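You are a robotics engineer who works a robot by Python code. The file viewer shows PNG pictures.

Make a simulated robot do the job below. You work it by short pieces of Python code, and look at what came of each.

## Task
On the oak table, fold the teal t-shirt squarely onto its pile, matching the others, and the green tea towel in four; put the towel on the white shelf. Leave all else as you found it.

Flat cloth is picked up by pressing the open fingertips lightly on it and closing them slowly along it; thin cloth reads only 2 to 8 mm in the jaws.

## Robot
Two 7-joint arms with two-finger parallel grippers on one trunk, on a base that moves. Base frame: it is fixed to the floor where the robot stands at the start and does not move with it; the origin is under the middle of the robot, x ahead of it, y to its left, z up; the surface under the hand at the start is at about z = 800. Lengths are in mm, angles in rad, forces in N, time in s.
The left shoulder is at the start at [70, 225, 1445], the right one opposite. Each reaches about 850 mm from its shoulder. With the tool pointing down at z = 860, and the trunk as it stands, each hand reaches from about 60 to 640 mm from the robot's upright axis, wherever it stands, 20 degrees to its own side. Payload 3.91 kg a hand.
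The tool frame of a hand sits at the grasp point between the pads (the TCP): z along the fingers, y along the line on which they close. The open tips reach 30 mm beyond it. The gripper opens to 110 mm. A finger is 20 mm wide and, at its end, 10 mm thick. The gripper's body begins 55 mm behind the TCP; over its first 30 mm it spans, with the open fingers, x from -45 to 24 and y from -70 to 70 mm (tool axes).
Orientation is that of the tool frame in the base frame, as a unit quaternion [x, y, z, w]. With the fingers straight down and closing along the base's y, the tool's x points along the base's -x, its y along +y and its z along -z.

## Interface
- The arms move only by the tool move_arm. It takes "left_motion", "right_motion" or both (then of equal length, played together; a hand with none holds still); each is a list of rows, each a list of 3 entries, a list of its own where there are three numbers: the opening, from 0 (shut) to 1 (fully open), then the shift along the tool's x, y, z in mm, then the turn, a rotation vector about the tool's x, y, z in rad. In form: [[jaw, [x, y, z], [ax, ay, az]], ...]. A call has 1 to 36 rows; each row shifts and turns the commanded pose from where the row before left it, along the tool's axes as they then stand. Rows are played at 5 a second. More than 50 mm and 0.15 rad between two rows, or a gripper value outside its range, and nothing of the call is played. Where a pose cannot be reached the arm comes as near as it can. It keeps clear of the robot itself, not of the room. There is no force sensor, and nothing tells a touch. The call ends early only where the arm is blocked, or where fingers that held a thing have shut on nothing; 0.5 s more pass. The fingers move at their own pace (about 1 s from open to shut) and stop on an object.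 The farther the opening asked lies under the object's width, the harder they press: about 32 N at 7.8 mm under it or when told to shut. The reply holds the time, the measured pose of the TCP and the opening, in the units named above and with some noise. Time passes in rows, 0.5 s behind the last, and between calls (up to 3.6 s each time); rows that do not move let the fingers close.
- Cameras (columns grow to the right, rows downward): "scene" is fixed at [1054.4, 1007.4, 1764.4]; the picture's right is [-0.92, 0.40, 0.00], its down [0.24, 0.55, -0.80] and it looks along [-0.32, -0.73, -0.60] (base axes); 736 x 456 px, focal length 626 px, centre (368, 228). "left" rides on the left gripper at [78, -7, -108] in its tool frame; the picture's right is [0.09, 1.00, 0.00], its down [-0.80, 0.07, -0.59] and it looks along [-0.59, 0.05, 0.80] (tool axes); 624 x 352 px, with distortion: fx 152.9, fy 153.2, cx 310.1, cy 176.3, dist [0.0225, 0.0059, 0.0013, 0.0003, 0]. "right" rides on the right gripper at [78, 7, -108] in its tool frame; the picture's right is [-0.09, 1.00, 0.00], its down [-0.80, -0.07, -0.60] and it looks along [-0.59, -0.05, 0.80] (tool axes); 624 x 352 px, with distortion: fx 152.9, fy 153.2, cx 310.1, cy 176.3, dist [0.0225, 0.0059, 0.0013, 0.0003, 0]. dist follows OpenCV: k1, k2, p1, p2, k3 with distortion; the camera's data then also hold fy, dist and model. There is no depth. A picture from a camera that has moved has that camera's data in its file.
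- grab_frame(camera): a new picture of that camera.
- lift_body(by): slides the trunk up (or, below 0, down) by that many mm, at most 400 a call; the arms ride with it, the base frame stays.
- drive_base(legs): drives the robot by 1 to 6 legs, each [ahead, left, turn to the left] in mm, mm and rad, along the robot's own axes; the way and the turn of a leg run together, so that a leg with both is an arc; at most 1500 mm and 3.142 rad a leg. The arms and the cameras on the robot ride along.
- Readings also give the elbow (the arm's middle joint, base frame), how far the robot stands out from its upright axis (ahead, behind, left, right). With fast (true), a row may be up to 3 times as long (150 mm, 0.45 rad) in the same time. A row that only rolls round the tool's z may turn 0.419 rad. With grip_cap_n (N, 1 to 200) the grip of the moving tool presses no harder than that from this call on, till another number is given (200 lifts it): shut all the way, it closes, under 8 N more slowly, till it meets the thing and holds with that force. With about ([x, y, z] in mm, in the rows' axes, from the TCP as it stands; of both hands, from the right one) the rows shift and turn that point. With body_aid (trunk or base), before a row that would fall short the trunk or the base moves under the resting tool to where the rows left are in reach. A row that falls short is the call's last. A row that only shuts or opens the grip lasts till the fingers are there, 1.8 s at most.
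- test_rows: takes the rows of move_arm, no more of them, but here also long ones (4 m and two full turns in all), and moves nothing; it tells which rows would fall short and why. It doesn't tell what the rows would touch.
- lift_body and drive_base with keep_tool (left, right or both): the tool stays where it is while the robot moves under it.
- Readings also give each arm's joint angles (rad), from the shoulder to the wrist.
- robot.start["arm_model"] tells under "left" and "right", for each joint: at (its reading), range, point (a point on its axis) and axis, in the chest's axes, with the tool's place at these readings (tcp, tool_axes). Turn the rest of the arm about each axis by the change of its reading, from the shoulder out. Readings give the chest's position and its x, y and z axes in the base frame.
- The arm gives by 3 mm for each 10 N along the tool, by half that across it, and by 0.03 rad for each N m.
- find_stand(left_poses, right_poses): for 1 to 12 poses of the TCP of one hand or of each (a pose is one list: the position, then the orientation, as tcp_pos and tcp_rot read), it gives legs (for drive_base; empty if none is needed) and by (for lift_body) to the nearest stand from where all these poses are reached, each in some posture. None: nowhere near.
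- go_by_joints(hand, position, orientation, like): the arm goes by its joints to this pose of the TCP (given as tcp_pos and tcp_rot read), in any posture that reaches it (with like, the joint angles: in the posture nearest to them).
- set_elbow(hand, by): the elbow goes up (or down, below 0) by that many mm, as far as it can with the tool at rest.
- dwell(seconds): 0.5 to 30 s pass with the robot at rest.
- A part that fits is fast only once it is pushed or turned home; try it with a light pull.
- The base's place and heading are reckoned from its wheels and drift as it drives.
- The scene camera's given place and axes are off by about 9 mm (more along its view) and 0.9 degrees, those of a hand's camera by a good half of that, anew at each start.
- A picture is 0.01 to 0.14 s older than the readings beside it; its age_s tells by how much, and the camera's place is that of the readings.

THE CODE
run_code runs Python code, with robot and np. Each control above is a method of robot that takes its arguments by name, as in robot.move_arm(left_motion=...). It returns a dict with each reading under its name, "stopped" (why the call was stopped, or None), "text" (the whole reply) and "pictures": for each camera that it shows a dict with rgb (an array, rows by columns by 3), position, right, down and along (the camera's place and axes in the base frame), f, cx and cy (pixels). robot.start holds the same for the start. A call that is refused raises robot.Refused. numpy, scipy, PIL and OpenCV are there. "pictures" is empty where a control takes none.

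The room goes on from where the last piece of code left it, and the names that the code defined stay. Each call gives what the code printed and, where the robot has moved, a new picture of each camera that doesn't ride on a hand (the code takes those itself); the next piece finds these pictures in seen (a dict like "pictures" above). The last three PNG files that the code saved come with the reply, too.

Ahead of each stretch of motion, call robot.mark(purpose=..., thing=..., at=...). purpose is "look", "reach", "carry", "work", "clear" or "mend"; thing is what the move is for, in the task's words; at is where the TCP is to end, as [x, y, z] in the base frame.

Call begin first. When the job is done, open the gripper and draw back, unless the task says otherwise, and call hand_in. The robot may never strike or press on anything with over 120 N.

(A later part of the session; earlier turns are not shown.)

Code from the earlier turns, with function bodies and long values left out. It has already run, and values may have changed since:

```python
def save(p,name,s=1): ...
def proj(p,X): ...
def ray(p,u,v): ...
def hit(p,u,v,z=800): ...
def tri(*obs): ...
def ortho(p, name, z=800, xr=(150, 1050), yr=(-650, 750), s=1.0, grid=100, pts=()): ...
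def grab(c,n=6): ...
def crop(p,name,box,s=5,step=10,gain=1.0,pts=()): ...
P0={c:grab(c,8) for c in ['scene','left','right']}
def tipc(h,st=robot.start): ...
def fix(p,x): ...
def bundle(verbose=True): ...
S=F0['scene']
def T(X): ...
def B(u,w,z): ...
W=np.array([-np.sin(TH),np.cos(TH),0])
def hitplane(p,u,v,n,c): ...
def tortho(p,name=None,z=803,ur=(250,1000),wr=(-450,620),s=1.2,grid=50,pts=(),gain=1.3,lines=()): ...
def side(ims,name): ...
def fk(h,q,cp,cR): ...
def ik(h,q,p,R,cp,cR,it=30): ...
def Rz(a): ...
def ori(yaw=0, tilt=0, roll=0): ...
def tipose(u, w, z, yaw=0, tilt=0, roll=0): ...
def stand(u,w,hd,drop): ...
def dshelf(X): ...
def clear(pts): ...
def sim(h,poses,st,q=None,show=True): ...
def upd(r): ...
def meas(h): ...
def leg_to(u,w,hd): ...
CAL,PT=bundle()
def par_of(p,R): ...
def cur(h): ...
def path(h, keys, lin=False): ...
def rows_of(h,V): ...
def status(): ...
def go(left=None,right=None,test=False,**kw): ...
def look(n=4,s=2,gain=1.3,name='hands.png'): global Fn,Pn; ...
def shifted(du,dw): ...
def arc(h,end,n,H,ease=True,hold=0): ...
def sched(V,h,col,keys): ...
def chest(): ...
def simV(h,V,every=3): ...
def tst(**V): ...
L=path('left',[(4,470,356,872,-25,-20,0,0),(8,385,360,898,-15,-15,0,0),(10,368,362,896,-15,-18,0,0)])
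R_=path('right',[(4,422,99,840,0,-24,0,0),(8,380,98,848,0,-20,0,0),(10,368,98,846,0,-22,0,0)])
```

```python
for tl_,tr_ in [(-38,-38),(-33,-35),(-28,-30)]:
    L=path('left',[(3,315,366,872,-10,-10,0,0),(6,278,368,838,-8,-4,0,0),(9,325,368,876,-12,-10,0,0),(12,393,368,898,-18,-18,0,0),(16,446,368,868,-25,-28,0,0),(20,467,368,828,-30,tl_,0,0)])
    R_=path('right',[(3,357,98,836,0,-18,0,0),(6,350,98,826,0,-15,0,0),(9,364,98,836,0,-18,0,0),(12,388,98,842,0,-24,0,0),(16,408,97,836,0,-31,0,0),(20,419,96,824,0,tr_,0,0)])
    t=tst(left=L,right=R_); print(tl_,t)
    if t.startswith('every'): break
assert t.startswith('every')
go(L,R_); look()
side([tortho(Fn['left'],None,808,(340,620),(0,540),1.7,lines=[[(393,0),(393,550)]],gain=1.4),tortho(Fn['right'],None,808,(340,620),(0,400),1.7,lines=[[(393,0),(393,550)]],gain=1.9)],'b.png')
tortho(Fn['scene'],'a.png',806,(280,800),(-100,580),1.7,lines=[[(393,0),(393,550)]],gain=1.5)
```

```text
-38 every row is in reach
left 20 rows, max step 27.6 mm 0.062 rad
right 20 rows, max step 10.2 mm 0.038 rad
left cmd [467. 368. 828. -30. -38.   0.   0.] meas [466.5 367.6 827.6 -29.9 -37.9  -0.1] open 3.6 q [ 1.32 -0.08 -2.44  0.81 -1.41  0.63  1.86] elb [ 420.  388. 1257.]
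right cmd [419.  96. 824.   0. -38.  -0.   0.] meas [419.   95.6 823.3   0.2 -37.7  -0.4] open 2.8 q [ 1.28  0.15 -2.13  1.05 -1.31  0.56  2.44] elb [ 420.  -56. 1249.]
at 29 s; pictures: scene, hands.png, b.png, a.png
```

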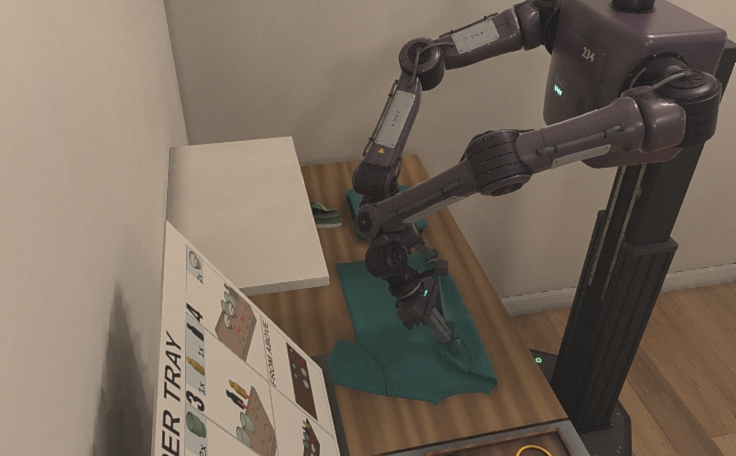

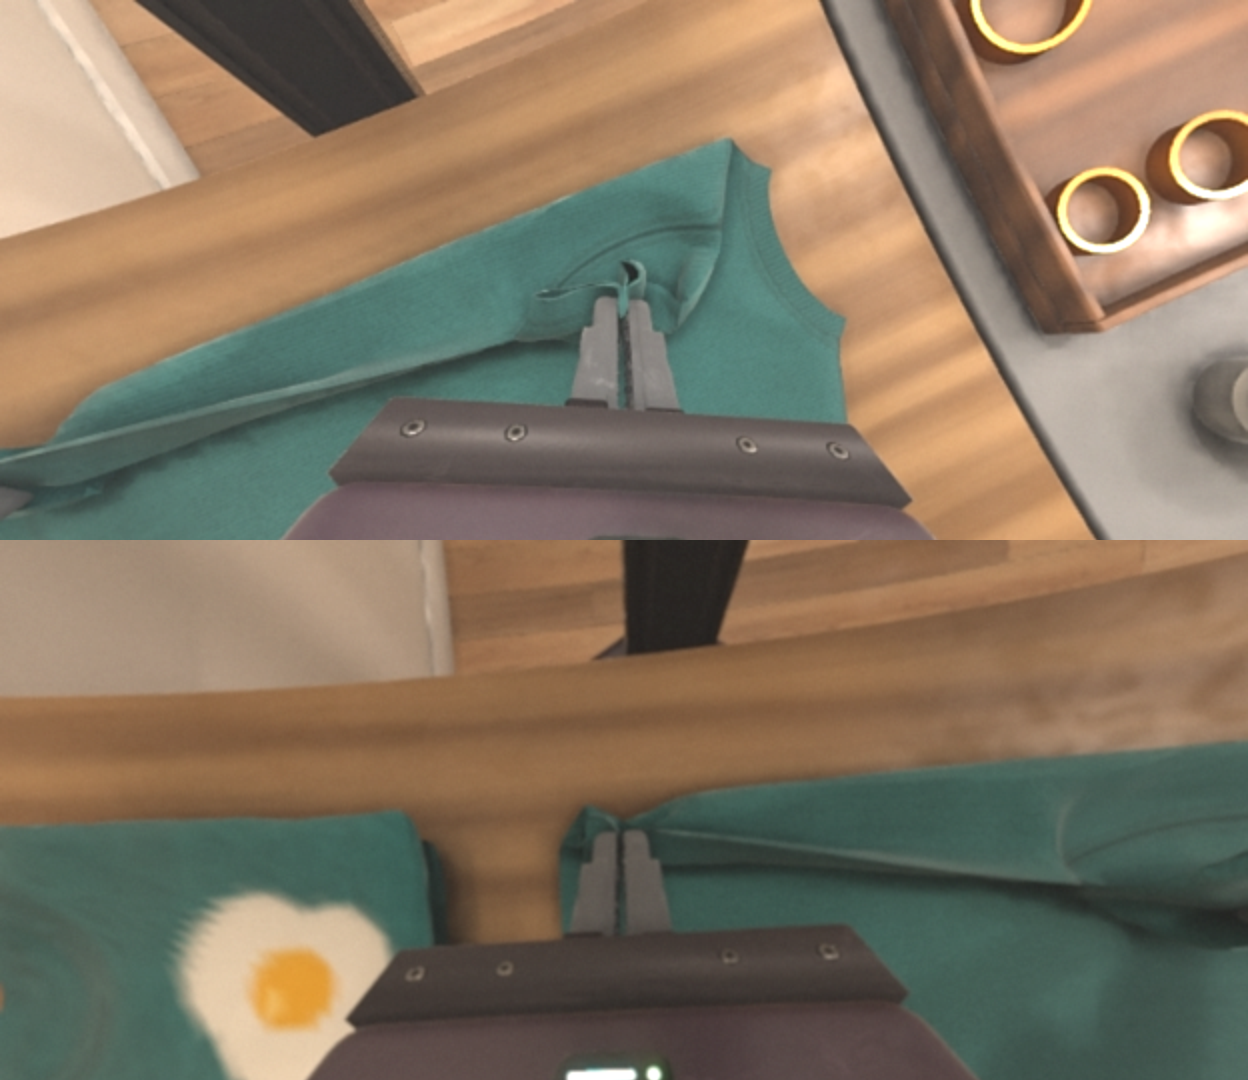

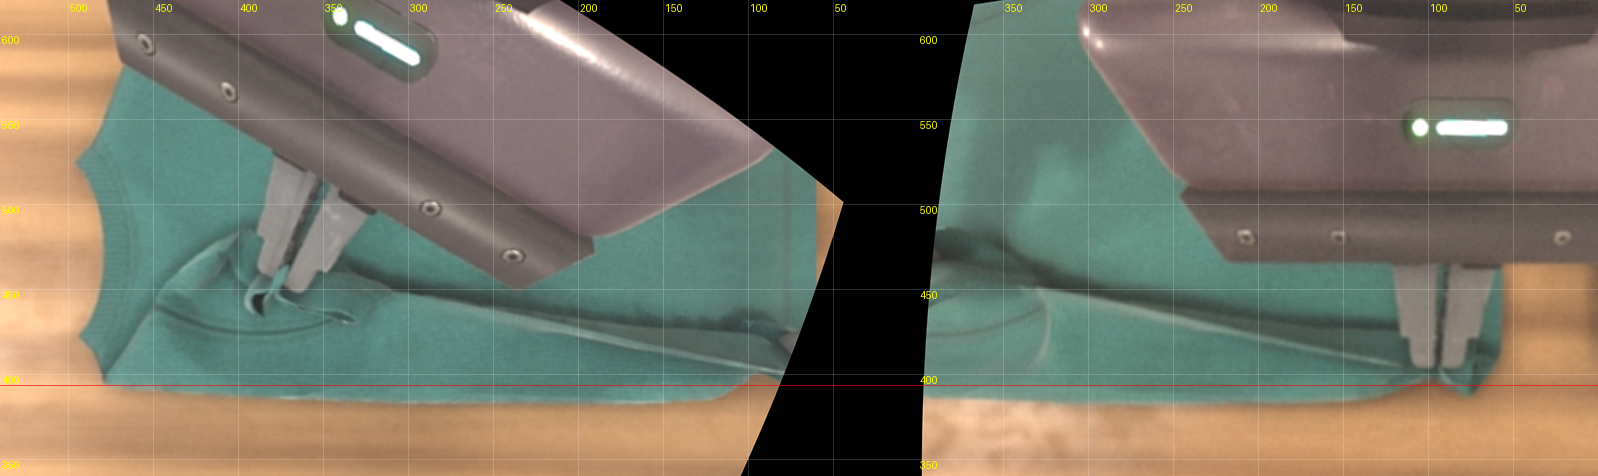

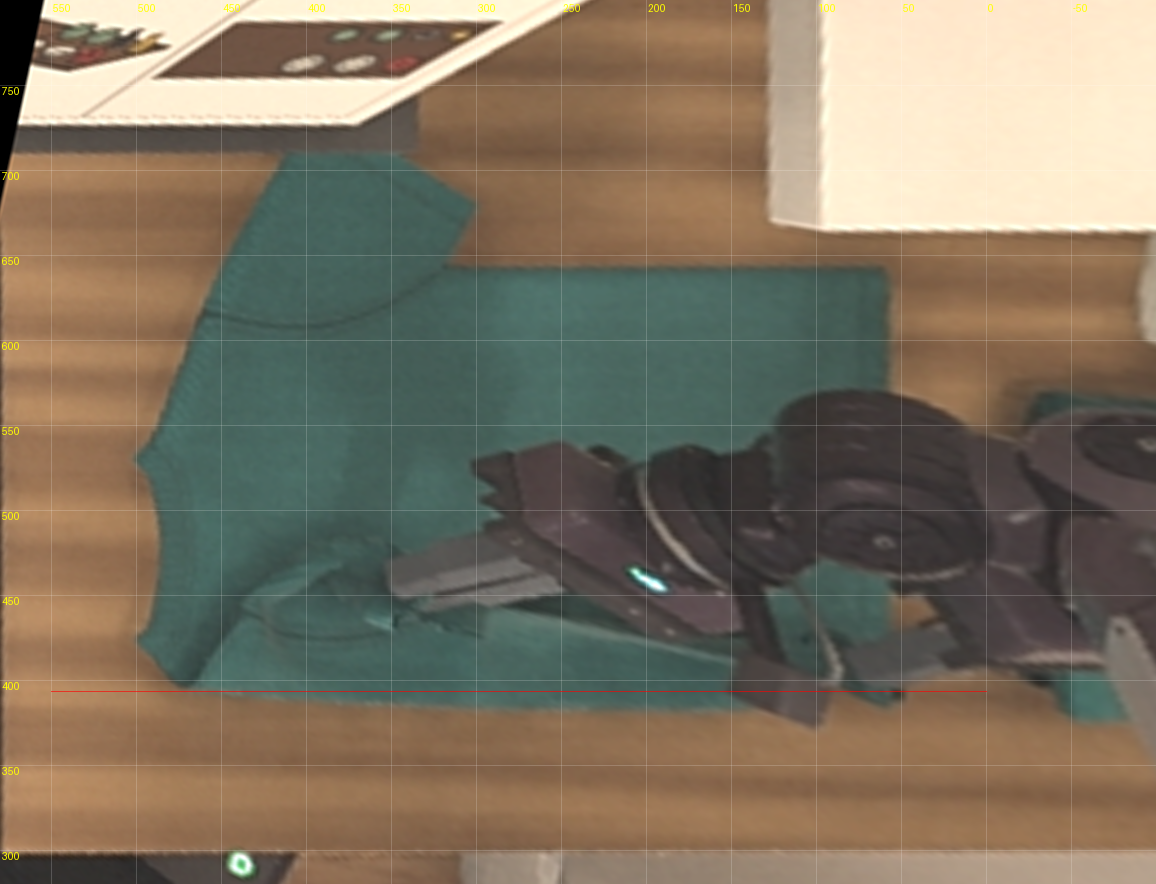

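```python
robot.mark(purpose='clear',thing='teal t-shirt',at=tipose(440,96,834,0,-38)[0].round().tolist())
L=path('left',[(2,470,367,828,-30,-38,0,14),(4,478,364,830,-30,-38,0,30),(6,492,358,838,-30,-36,0,34)])
R_=path('right',[(2,424,96,824,0,-38,0,14),(4,432,95,826,0,-38,0,30),(6,446,94,834,0,-36,0,34)])
go(L,R_); look()
side([tortho(Fn['left'],None,808,(340,620),(0,540),1.7,lines=[[(388,0),(388,550)]],gain=1.4),tortho(Fn['right'],None,808,(340,620),(0,400),1.7,lines=[[(388,0),(388,550)]],gain=1.9)],'b.png')
```

```text
left 6 rows, max step 9.5 mm 0.024 rad
right 6 rows, max step 9.0 mm 0.024 rad
left cmd [492. 358. 838. -30. -36.   0.  34.] meas [491.4 358.5 838.5 -29.8 -36.   -0.1] open 32.6 q [ 1.33 -0.13 -2.48  0.7  -1.44  0.69  1.8 ] elb [ 418.  372. 1258.]
right cmd [446.  94. 834.  -0. -36.   0.  34.] meas [444.7  93.6 833.5  -0.1 -36.1   0. ] open 32.9 q [ 1.31  0.12 -2.14  0.98 -1.34  0.59  2.4 ] elb [ 423.  -47. 1257.]
at 31 s; pictures: scene, hands.png, b.png
```

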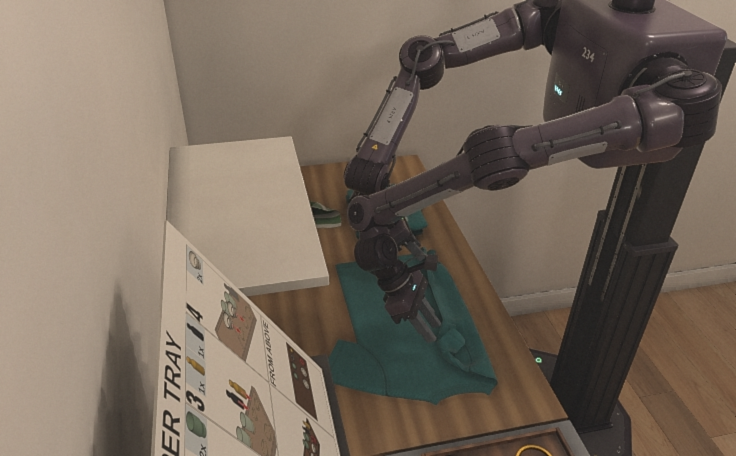

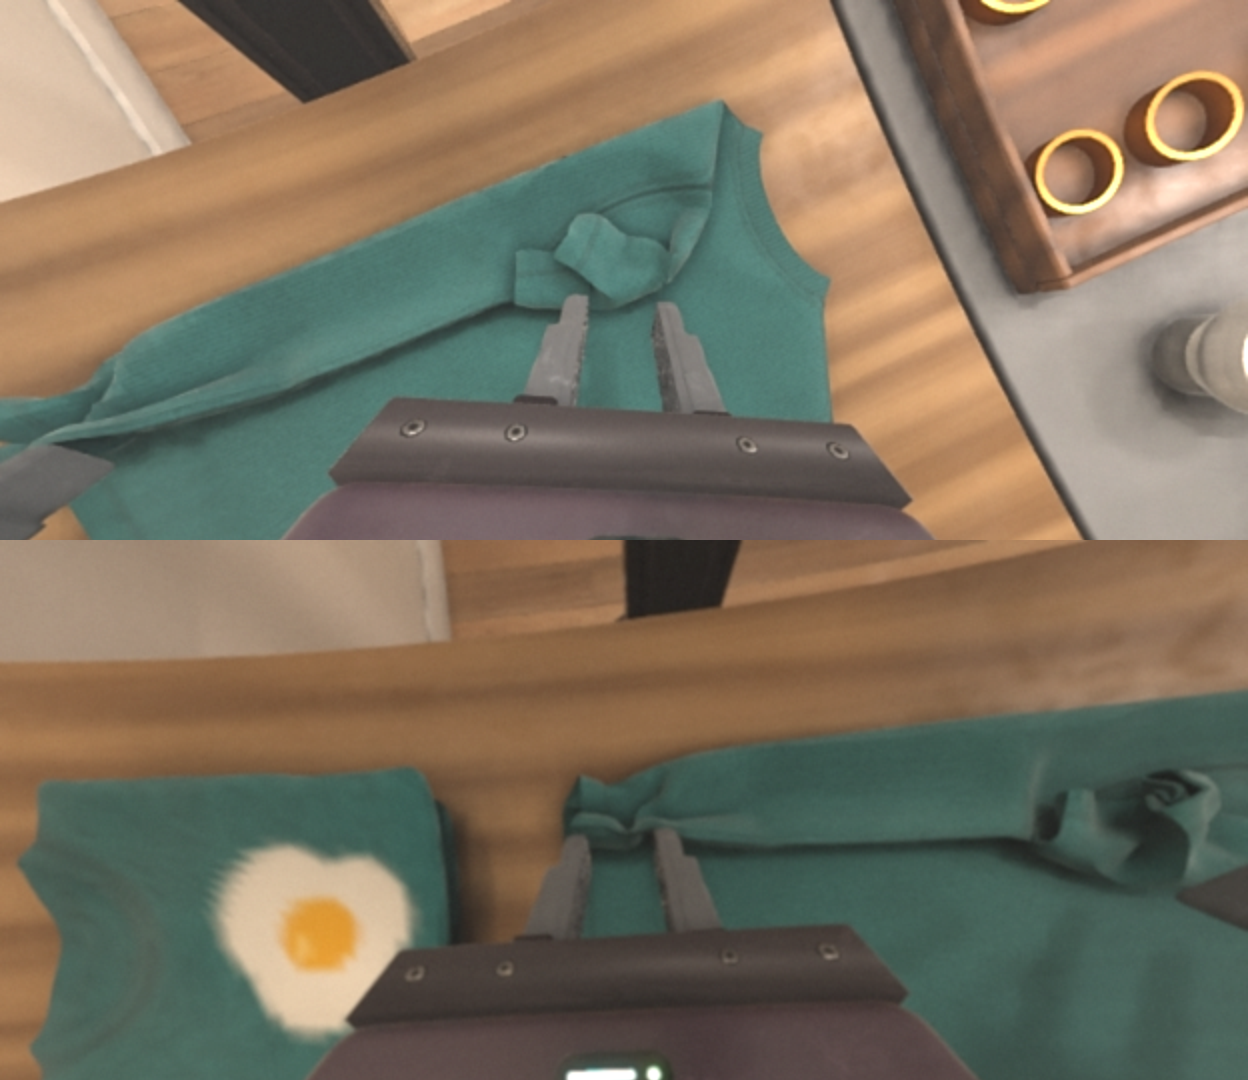

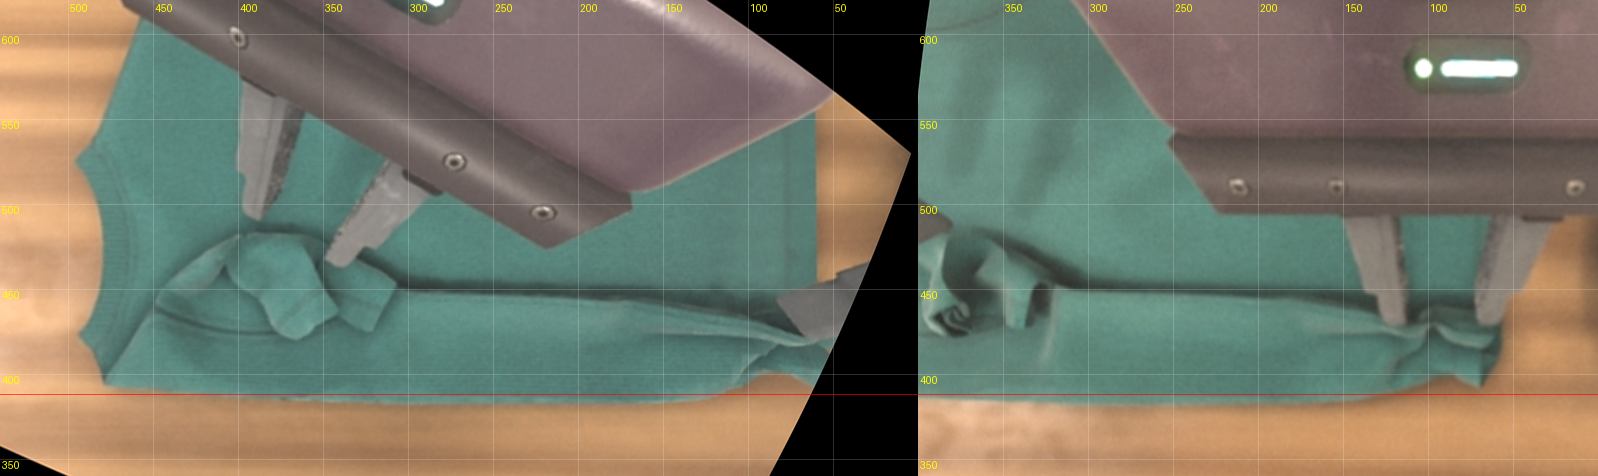

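```python
crop(Pn['left'],'a.png',(230,50,400,170),7,gain=1.4,step=10)
crop(Pn['right'],'b.png',(260,80,420,175),8,gain=1.9,step=10)
crop(Pn['right'],'c.png',(480,70,624,190),7,gain=1.9,step=10)
```

```text
at 31 s; pictures: a.png, b.png, c.png
```

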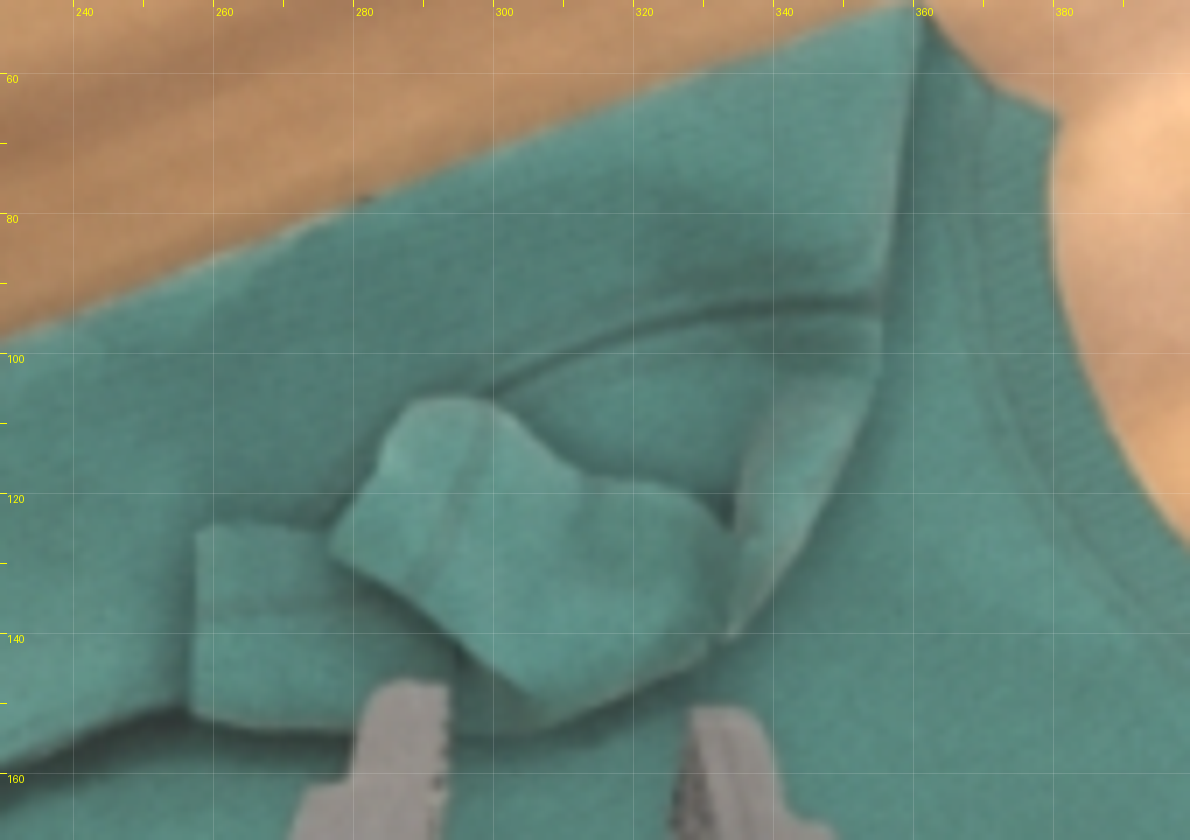

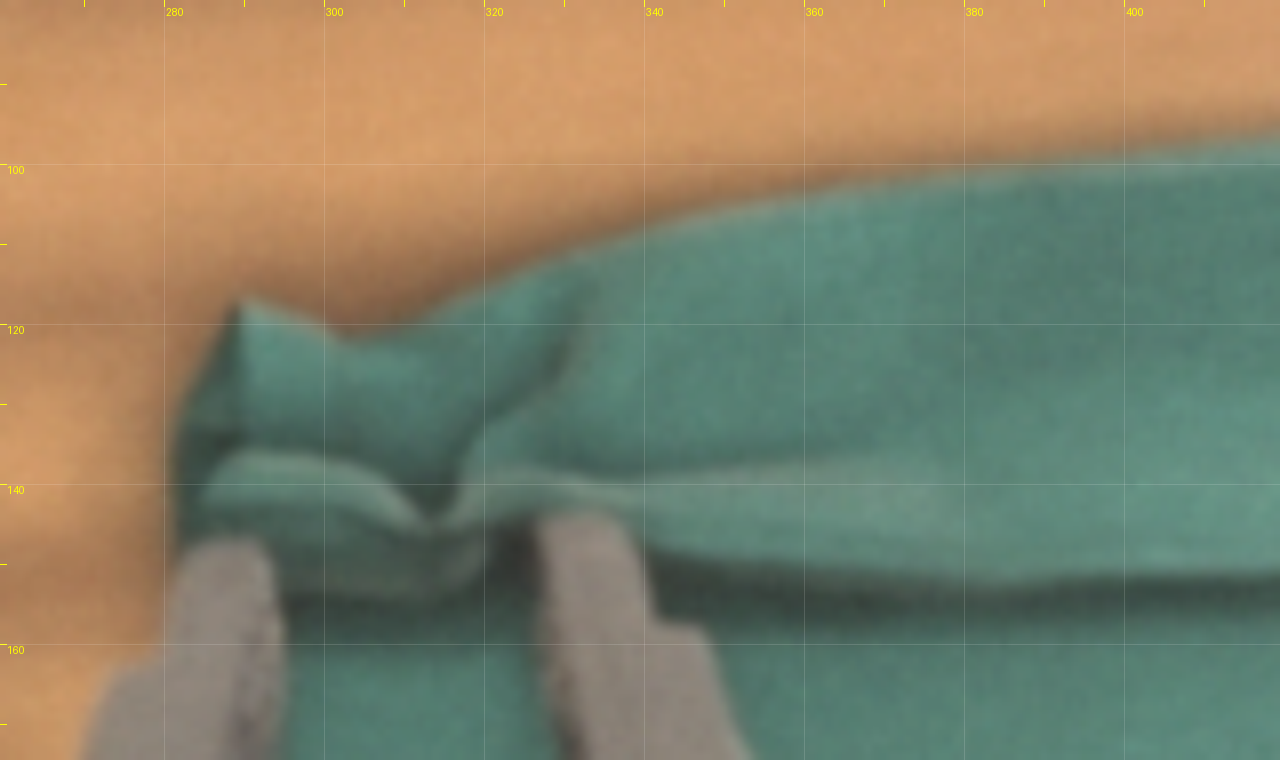

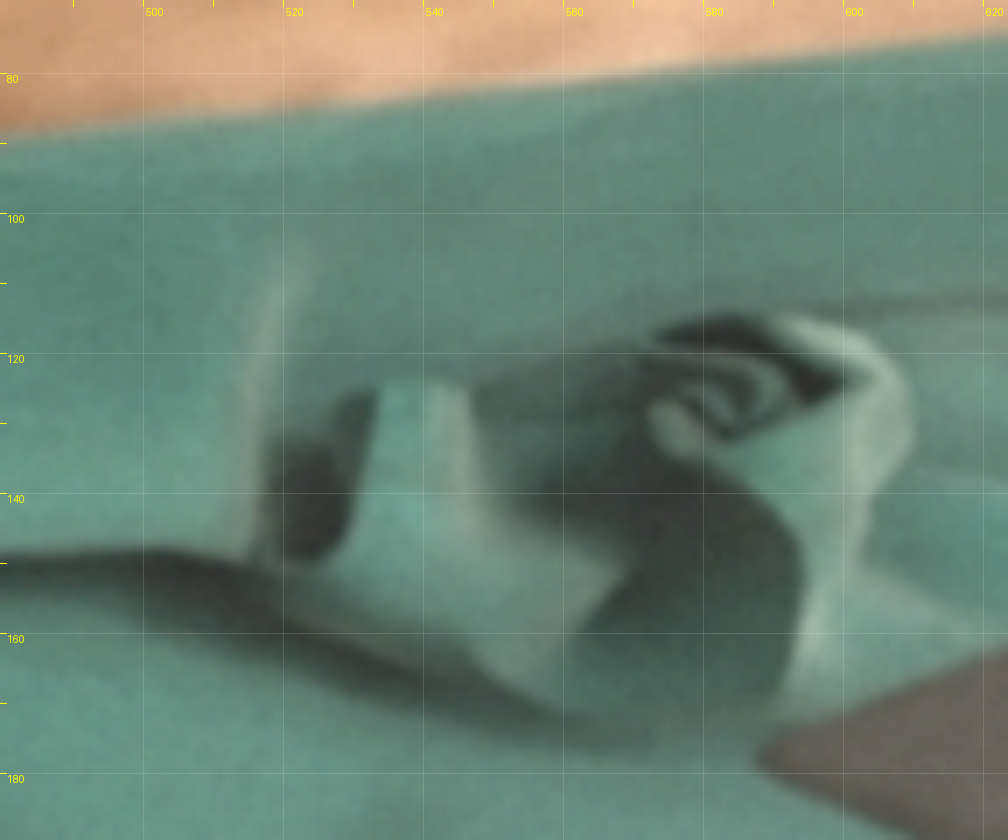

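```python
L=path('left',[(3,445,358,850,-20,-25,0,24),(6,402,358,838,-8,-12,0,24),(8,400,358,813,-5,-8,0,24),(10,420,358,812,-5,-8,0,24),(19,556,366,812,-5,-2,0,24),(21,572,366,832,-5,0,0,24)])
R_=path('right',[(3,418,92,846,0,-25,0,20),(6,388,90,834,0,-12,0,20),(8,388,90,814,0,-8,0,20),(10,400,90,812,0,-8,0,20),(19,478,80,810,0,-2,0,20),(21,490,80,830,0,0,0,20)])
t=tst(left=L,right=R_); print(t)
assert t.startswith('every')
robot.mark(purpose='work',thing='teal t-shirt (smooth the near sleeve and hem corner flat)',at=tipose(*L[-1,:6])[0].round().tolist())
go(L,R_); look()
side([tortho(Fn['left'],None,808,(340,620),(0,540),1.7,lines=[[(388,0),(388,550)]],gain=1.4),tortho(Fn['right'],None,808,(340,620),(0,400),1.7,lines=[[(388,0),(388,550)]],gain=1.9)],'b.png')
```

```text
every row is in reach
left 21 rows, max step 19.7 mm 0.115 rad
right 21 rows, max step 15.4 mm 0.083 rad
left cmd [572. 366. 832.  -5.  -0.   0.  24.] meas [570.8 365.4 831.8  -5.   -0.1   0.1] open 23.6 q [ 1.38  0.47 -2.03  1.31 -1.   -0.04  2.35] elb [ 402.  542. 1284.]
right cmd [490.  80. 830.  -0.  -0.   0.  20.] meas [488.3  80.3 829.5   0.1  -0.1  -0.2] open 19.9 q [ 1.32  0.49 -2.    1.6  -1.03 -0.23  2.66] elb [ 400. -153. 1271.]
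at 37 s; pictures: scene, hands.png, b.png
```

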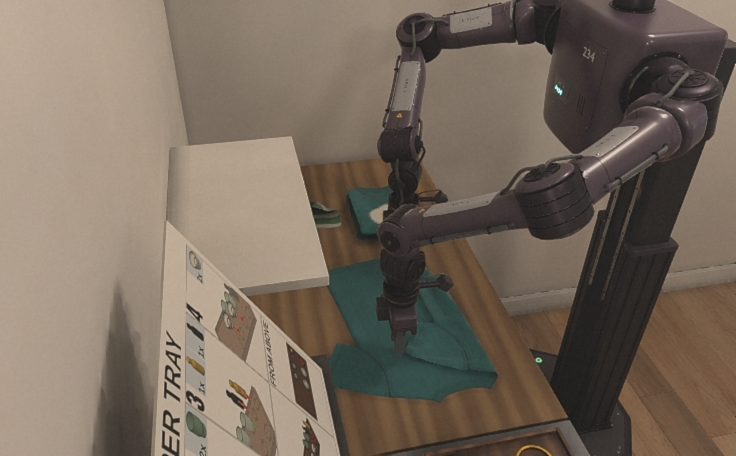

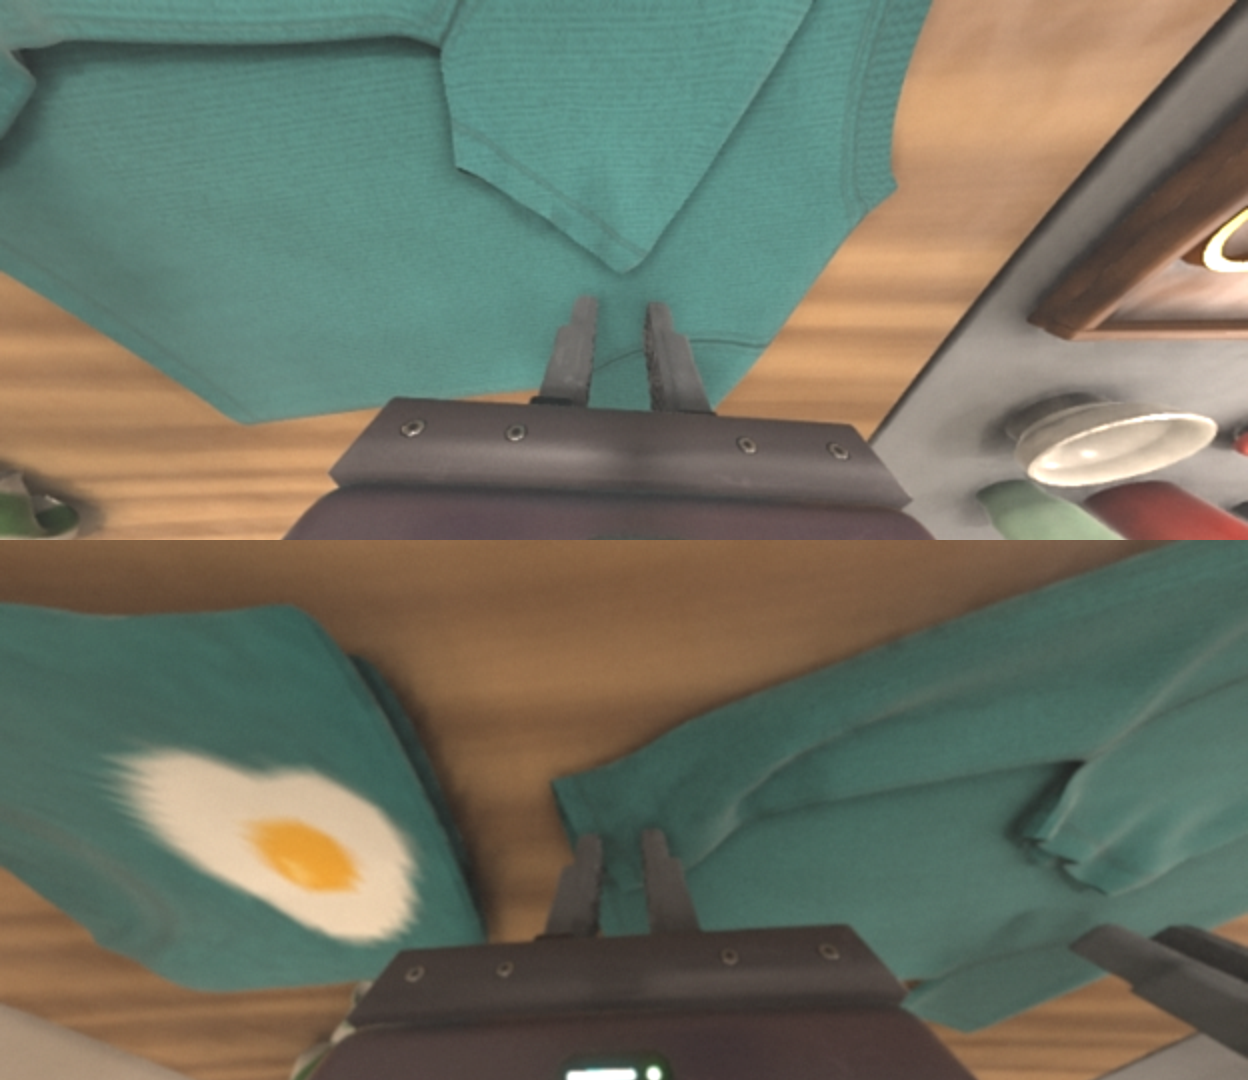

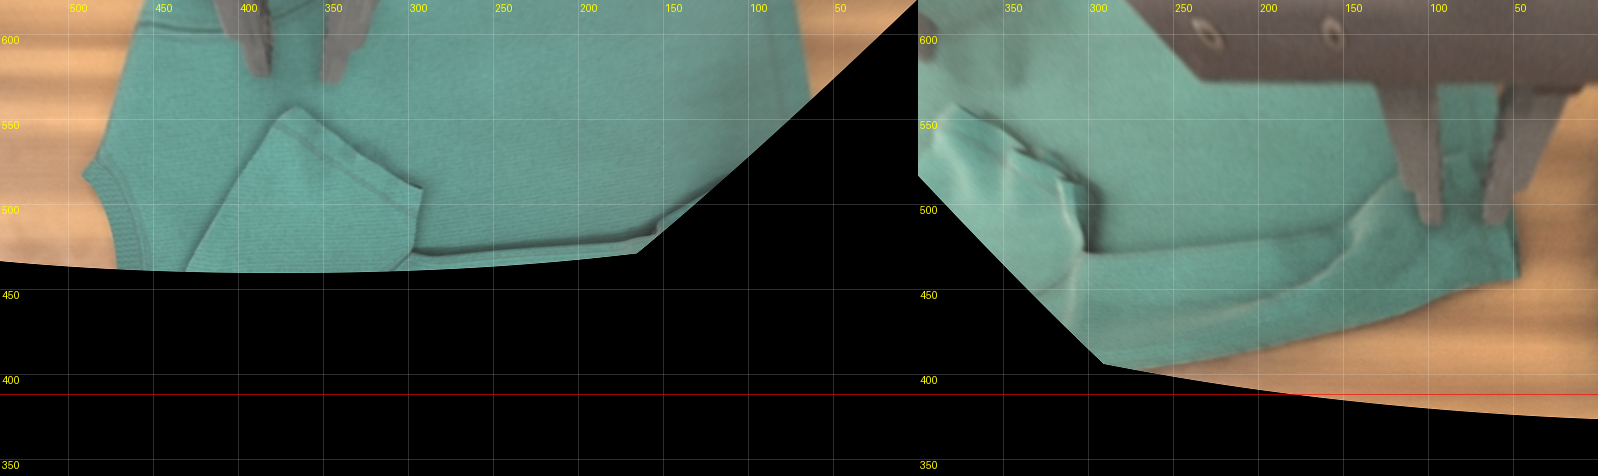

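```python
tortho(Fn['scene'],'a.png',804,(280,800),(-100,580),1.7,lines=[[(388,0),(388,550)]],gain=1.5)
side([tortho(Fn['left'],None,804,(380,720),(0,540),1.6,gain=1.4),tortho(Fn['right'],None,806,(380,720),(0,420),1.6,gain=1.9)],'b.png')
crop(Pn['right'],'c.png',(250,40,480,200),6,gain=2.1,step=10)
```

```text
at 37 s; pictures: a.png, b.png, c.png
```

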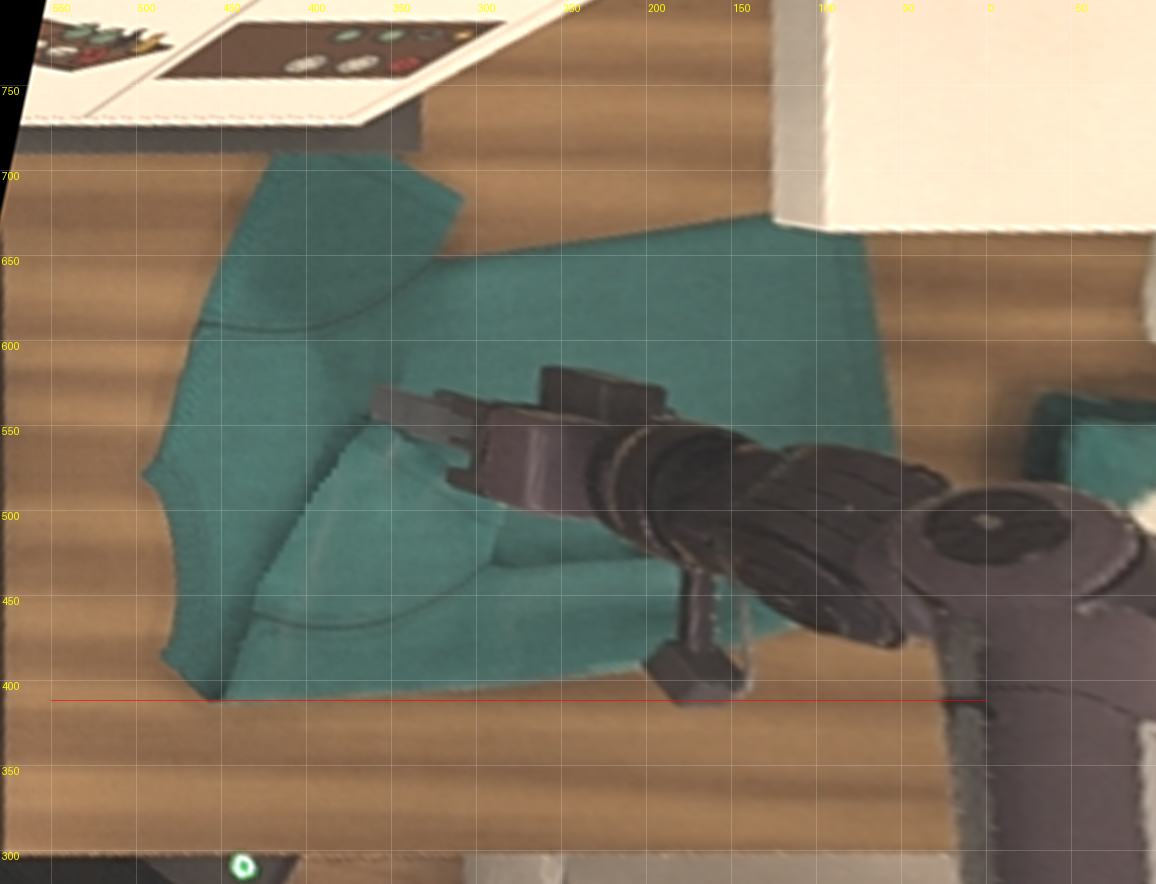

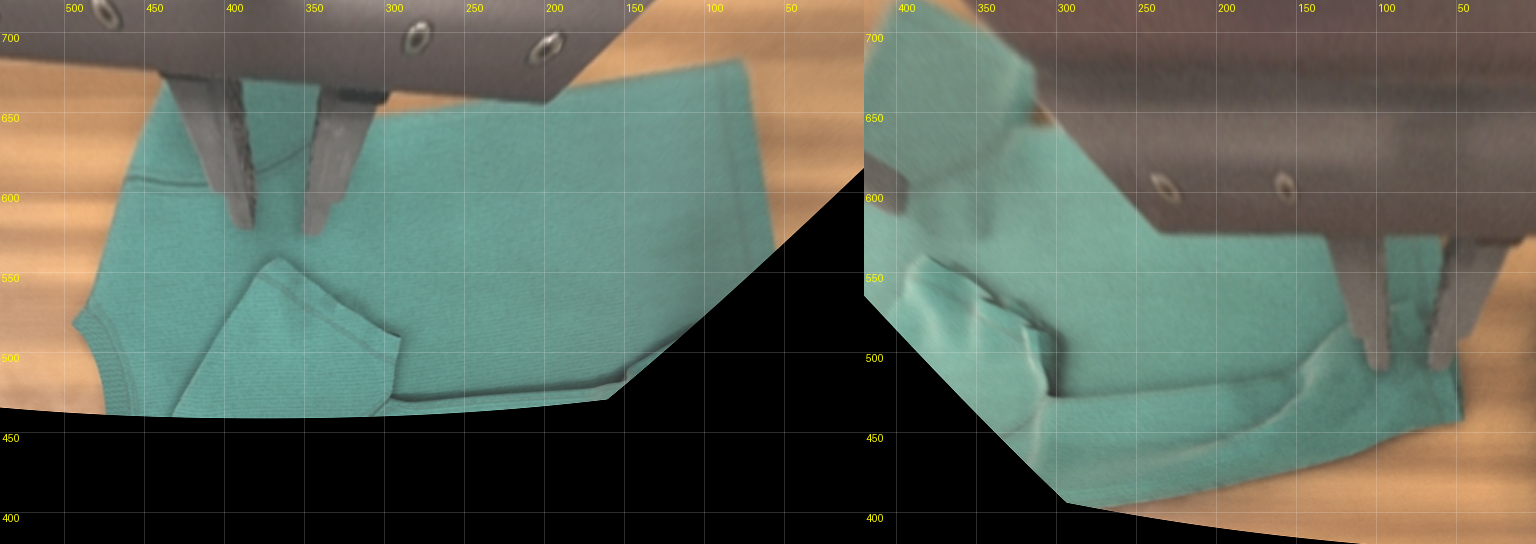

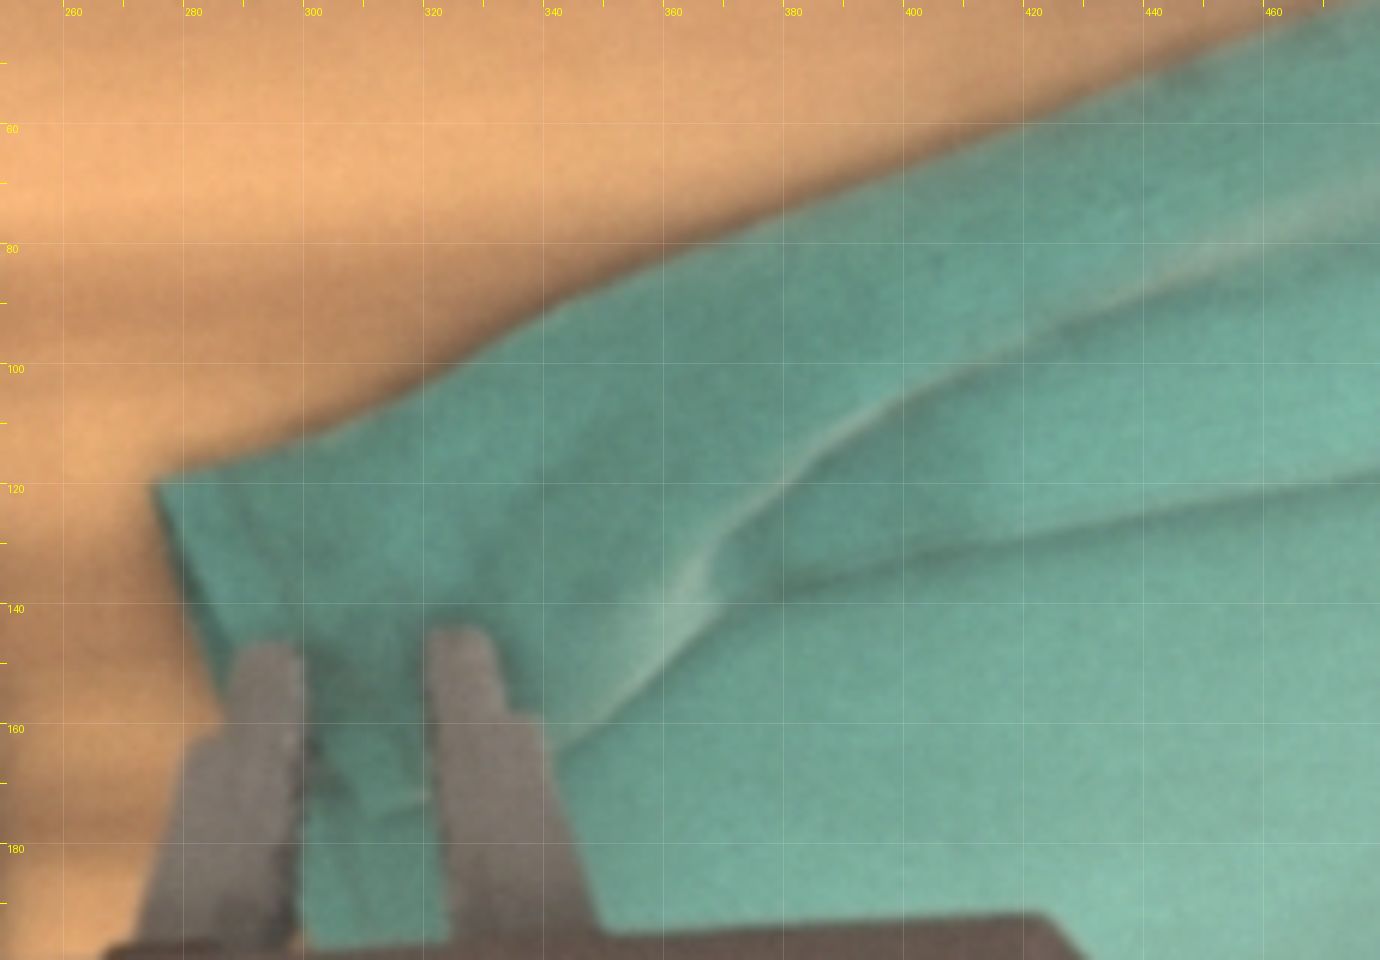

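```python
R_=path('right',[(3,451,78,824,-12,0,0,20),(6,450,78,803.5,-12,0,0,20),(7,450,78,803.5,-12,0,0,20),(15,390,86,803.5,0,0,0,20)])
print(tst(right=R_))
robot.mark(purpose='mend',thing='teal t-shirt (draw the hem end square again)',at=tipose(*R_[-1,:6])[0].round().tolist())
go(right=R_); look()
tortho(Fn['scene'],'a.png',804,(280,800),(-100,580),1.7,lines=[[(388,0),(388,550)]],gain=1.5)
side([tortho(Fn['left'],None,804,(350,720),(0,540),1.6,gain=1.4),tortho(Fn['right'],None,806,(350,720),(0,420),1.6,gain=1.9)],'b.png')
```

```text
every row is in reach
right 15 rows, max step 18.6 mm 0.101 rad
left cmd [572. 366. 832.  -5.  -0.   0.  24.] meas [570.8 365.8 831.8  -5.    0.    0.1] open 23.6 q [ 1.4   0.46 -2.06  1.32 -0.98 -0.02  2.37] elb [ 405.  540. 1287.]
right cmd [390.   86.  803.5  -0.   -0.    0.   20. ] meas [388.3  86.1 804.   -0.2   0.3  -0.1] open 19.8 q [ 1.19  0.56 -2.02  1.83 -0.99 -0.48  2.78] elb [ 380. -170. 1239.]
at 40 s; pictures: scene, hands.png, a.png, b.png
```

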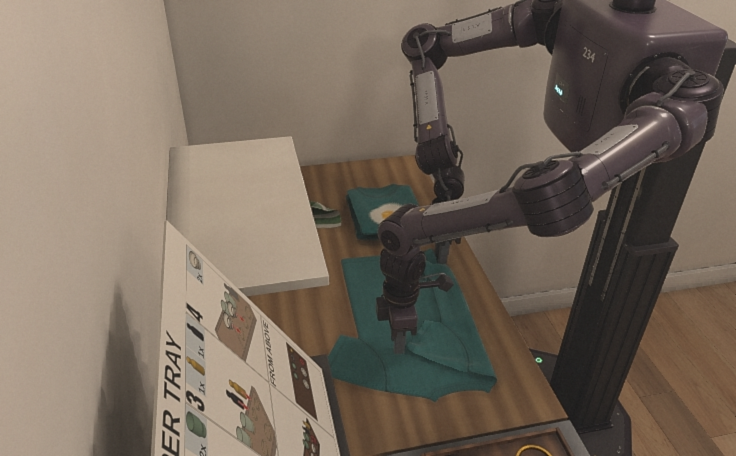

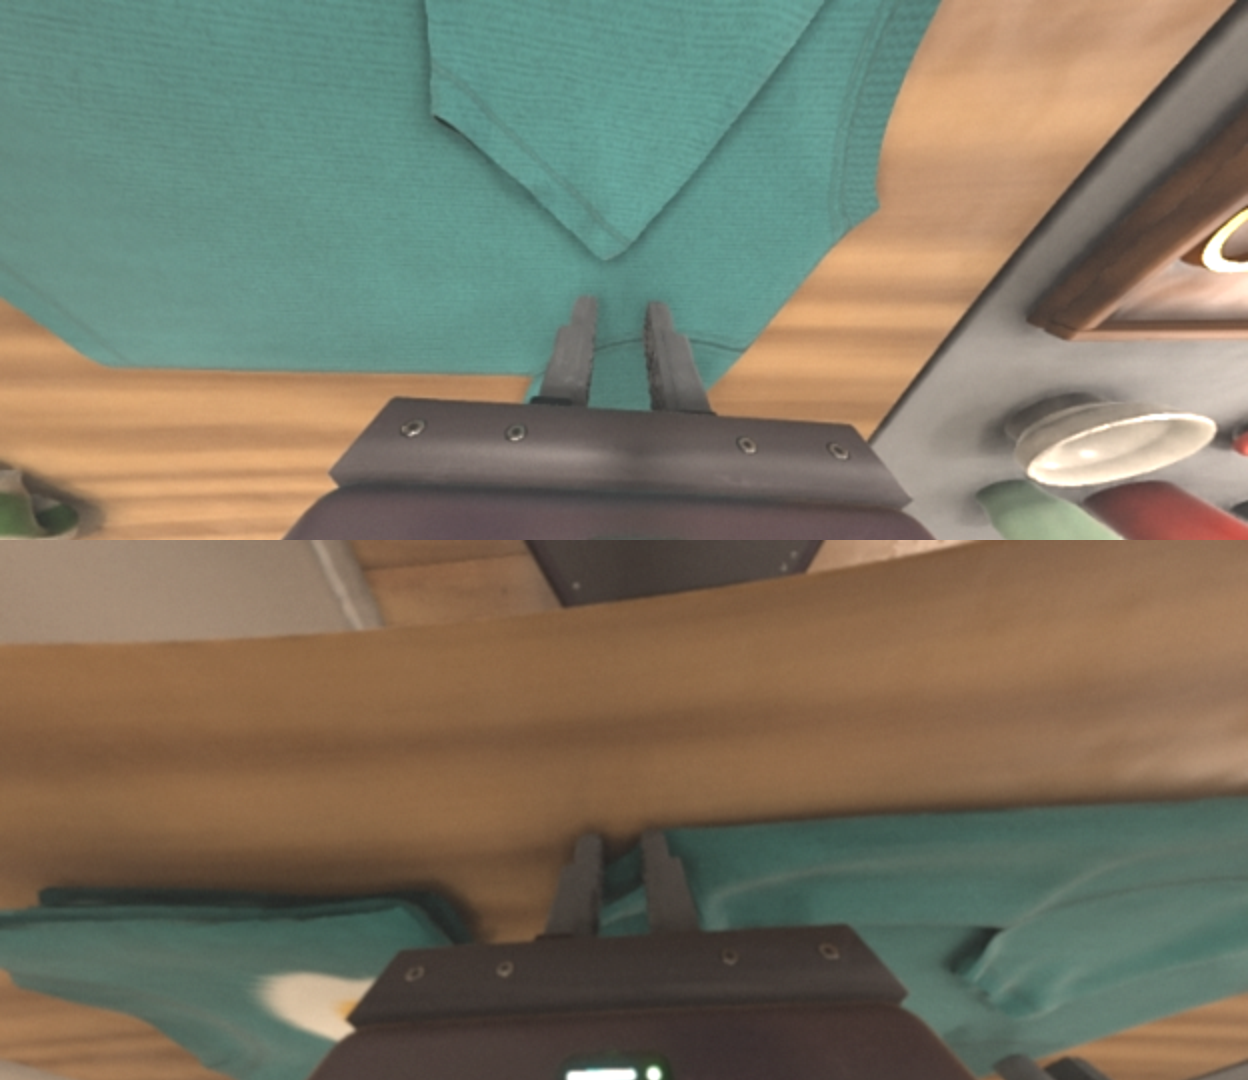

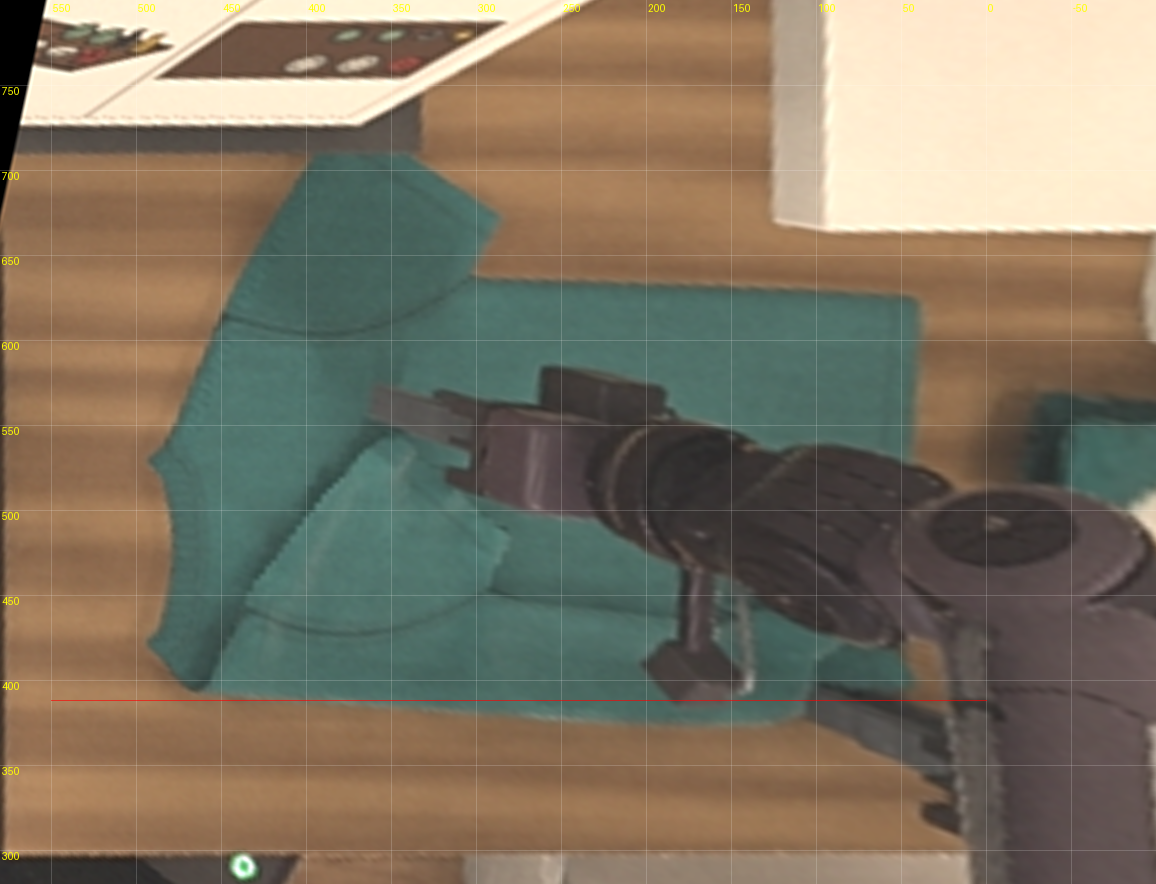

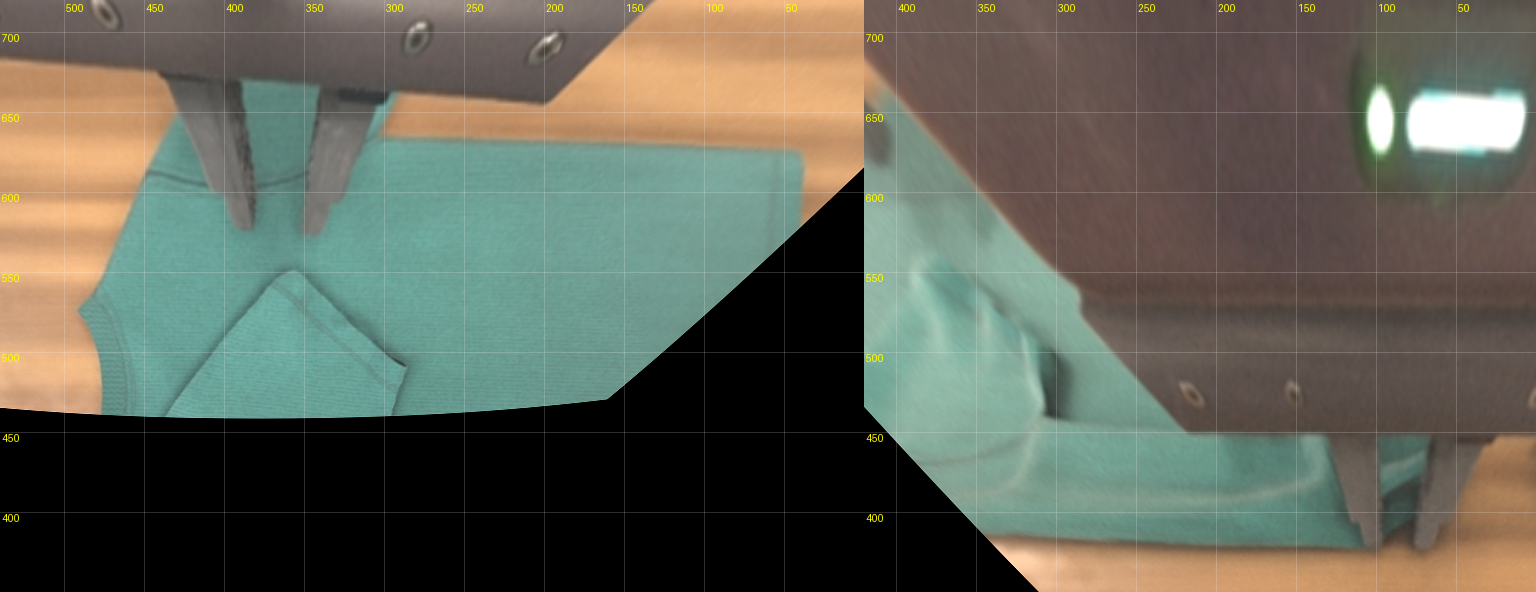

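```python
def shelfpts(z):
    a=hit(S,291,136,z);b=hit(S,328.5,275.5,z);c=hit(S,169.5,147,z); d=b+c-a
    return np.concatenate([np.linspace(a,b,10),np.linspace(a,c,6),np.linspace(b,d,6)])
S=fix(P0['scene'],CAL['scene'])
for w in (-425,-440): print(T(hitplane(S,188,144,W,w)))
for z in (1100,1125,1150): print(z,[T(hit(S,*q,z)).round(0) for q in [(169.5,147),(291,136),(328.5,275.5)]])
crop(Pn['left'],'a.png',(0,150,624,352),2,gain=1.3,step=20,pts=proj(Fn['left'],shelfpts(1145)))
crop(Pn['right'],'b.png',(0,150,624,352),2,gain=1.5,step=20,pts=proj(Fn['right'],shelfpts(1145)))
```

```text
[ 972.459 -425.     904.73 ]
[ 973.707 -440.     896.7  ]
1100 [array([ 981.,  -54., 1100.]), array([ 718.,  -54., 1100.]), array([ 717.,  431., 1100.])]
1125 [array([ 976.,   -8., 1125.]), array([ 722.,   -8., 1125.]), array([ 721.,  460., 1125.])]
1150 [array([ 970.,   39., 1150.]), array([ 727.,   39., 1150.]), array([ 726.,  488., 1150.])]
at 40 s; pictures: a.png, b.png
```

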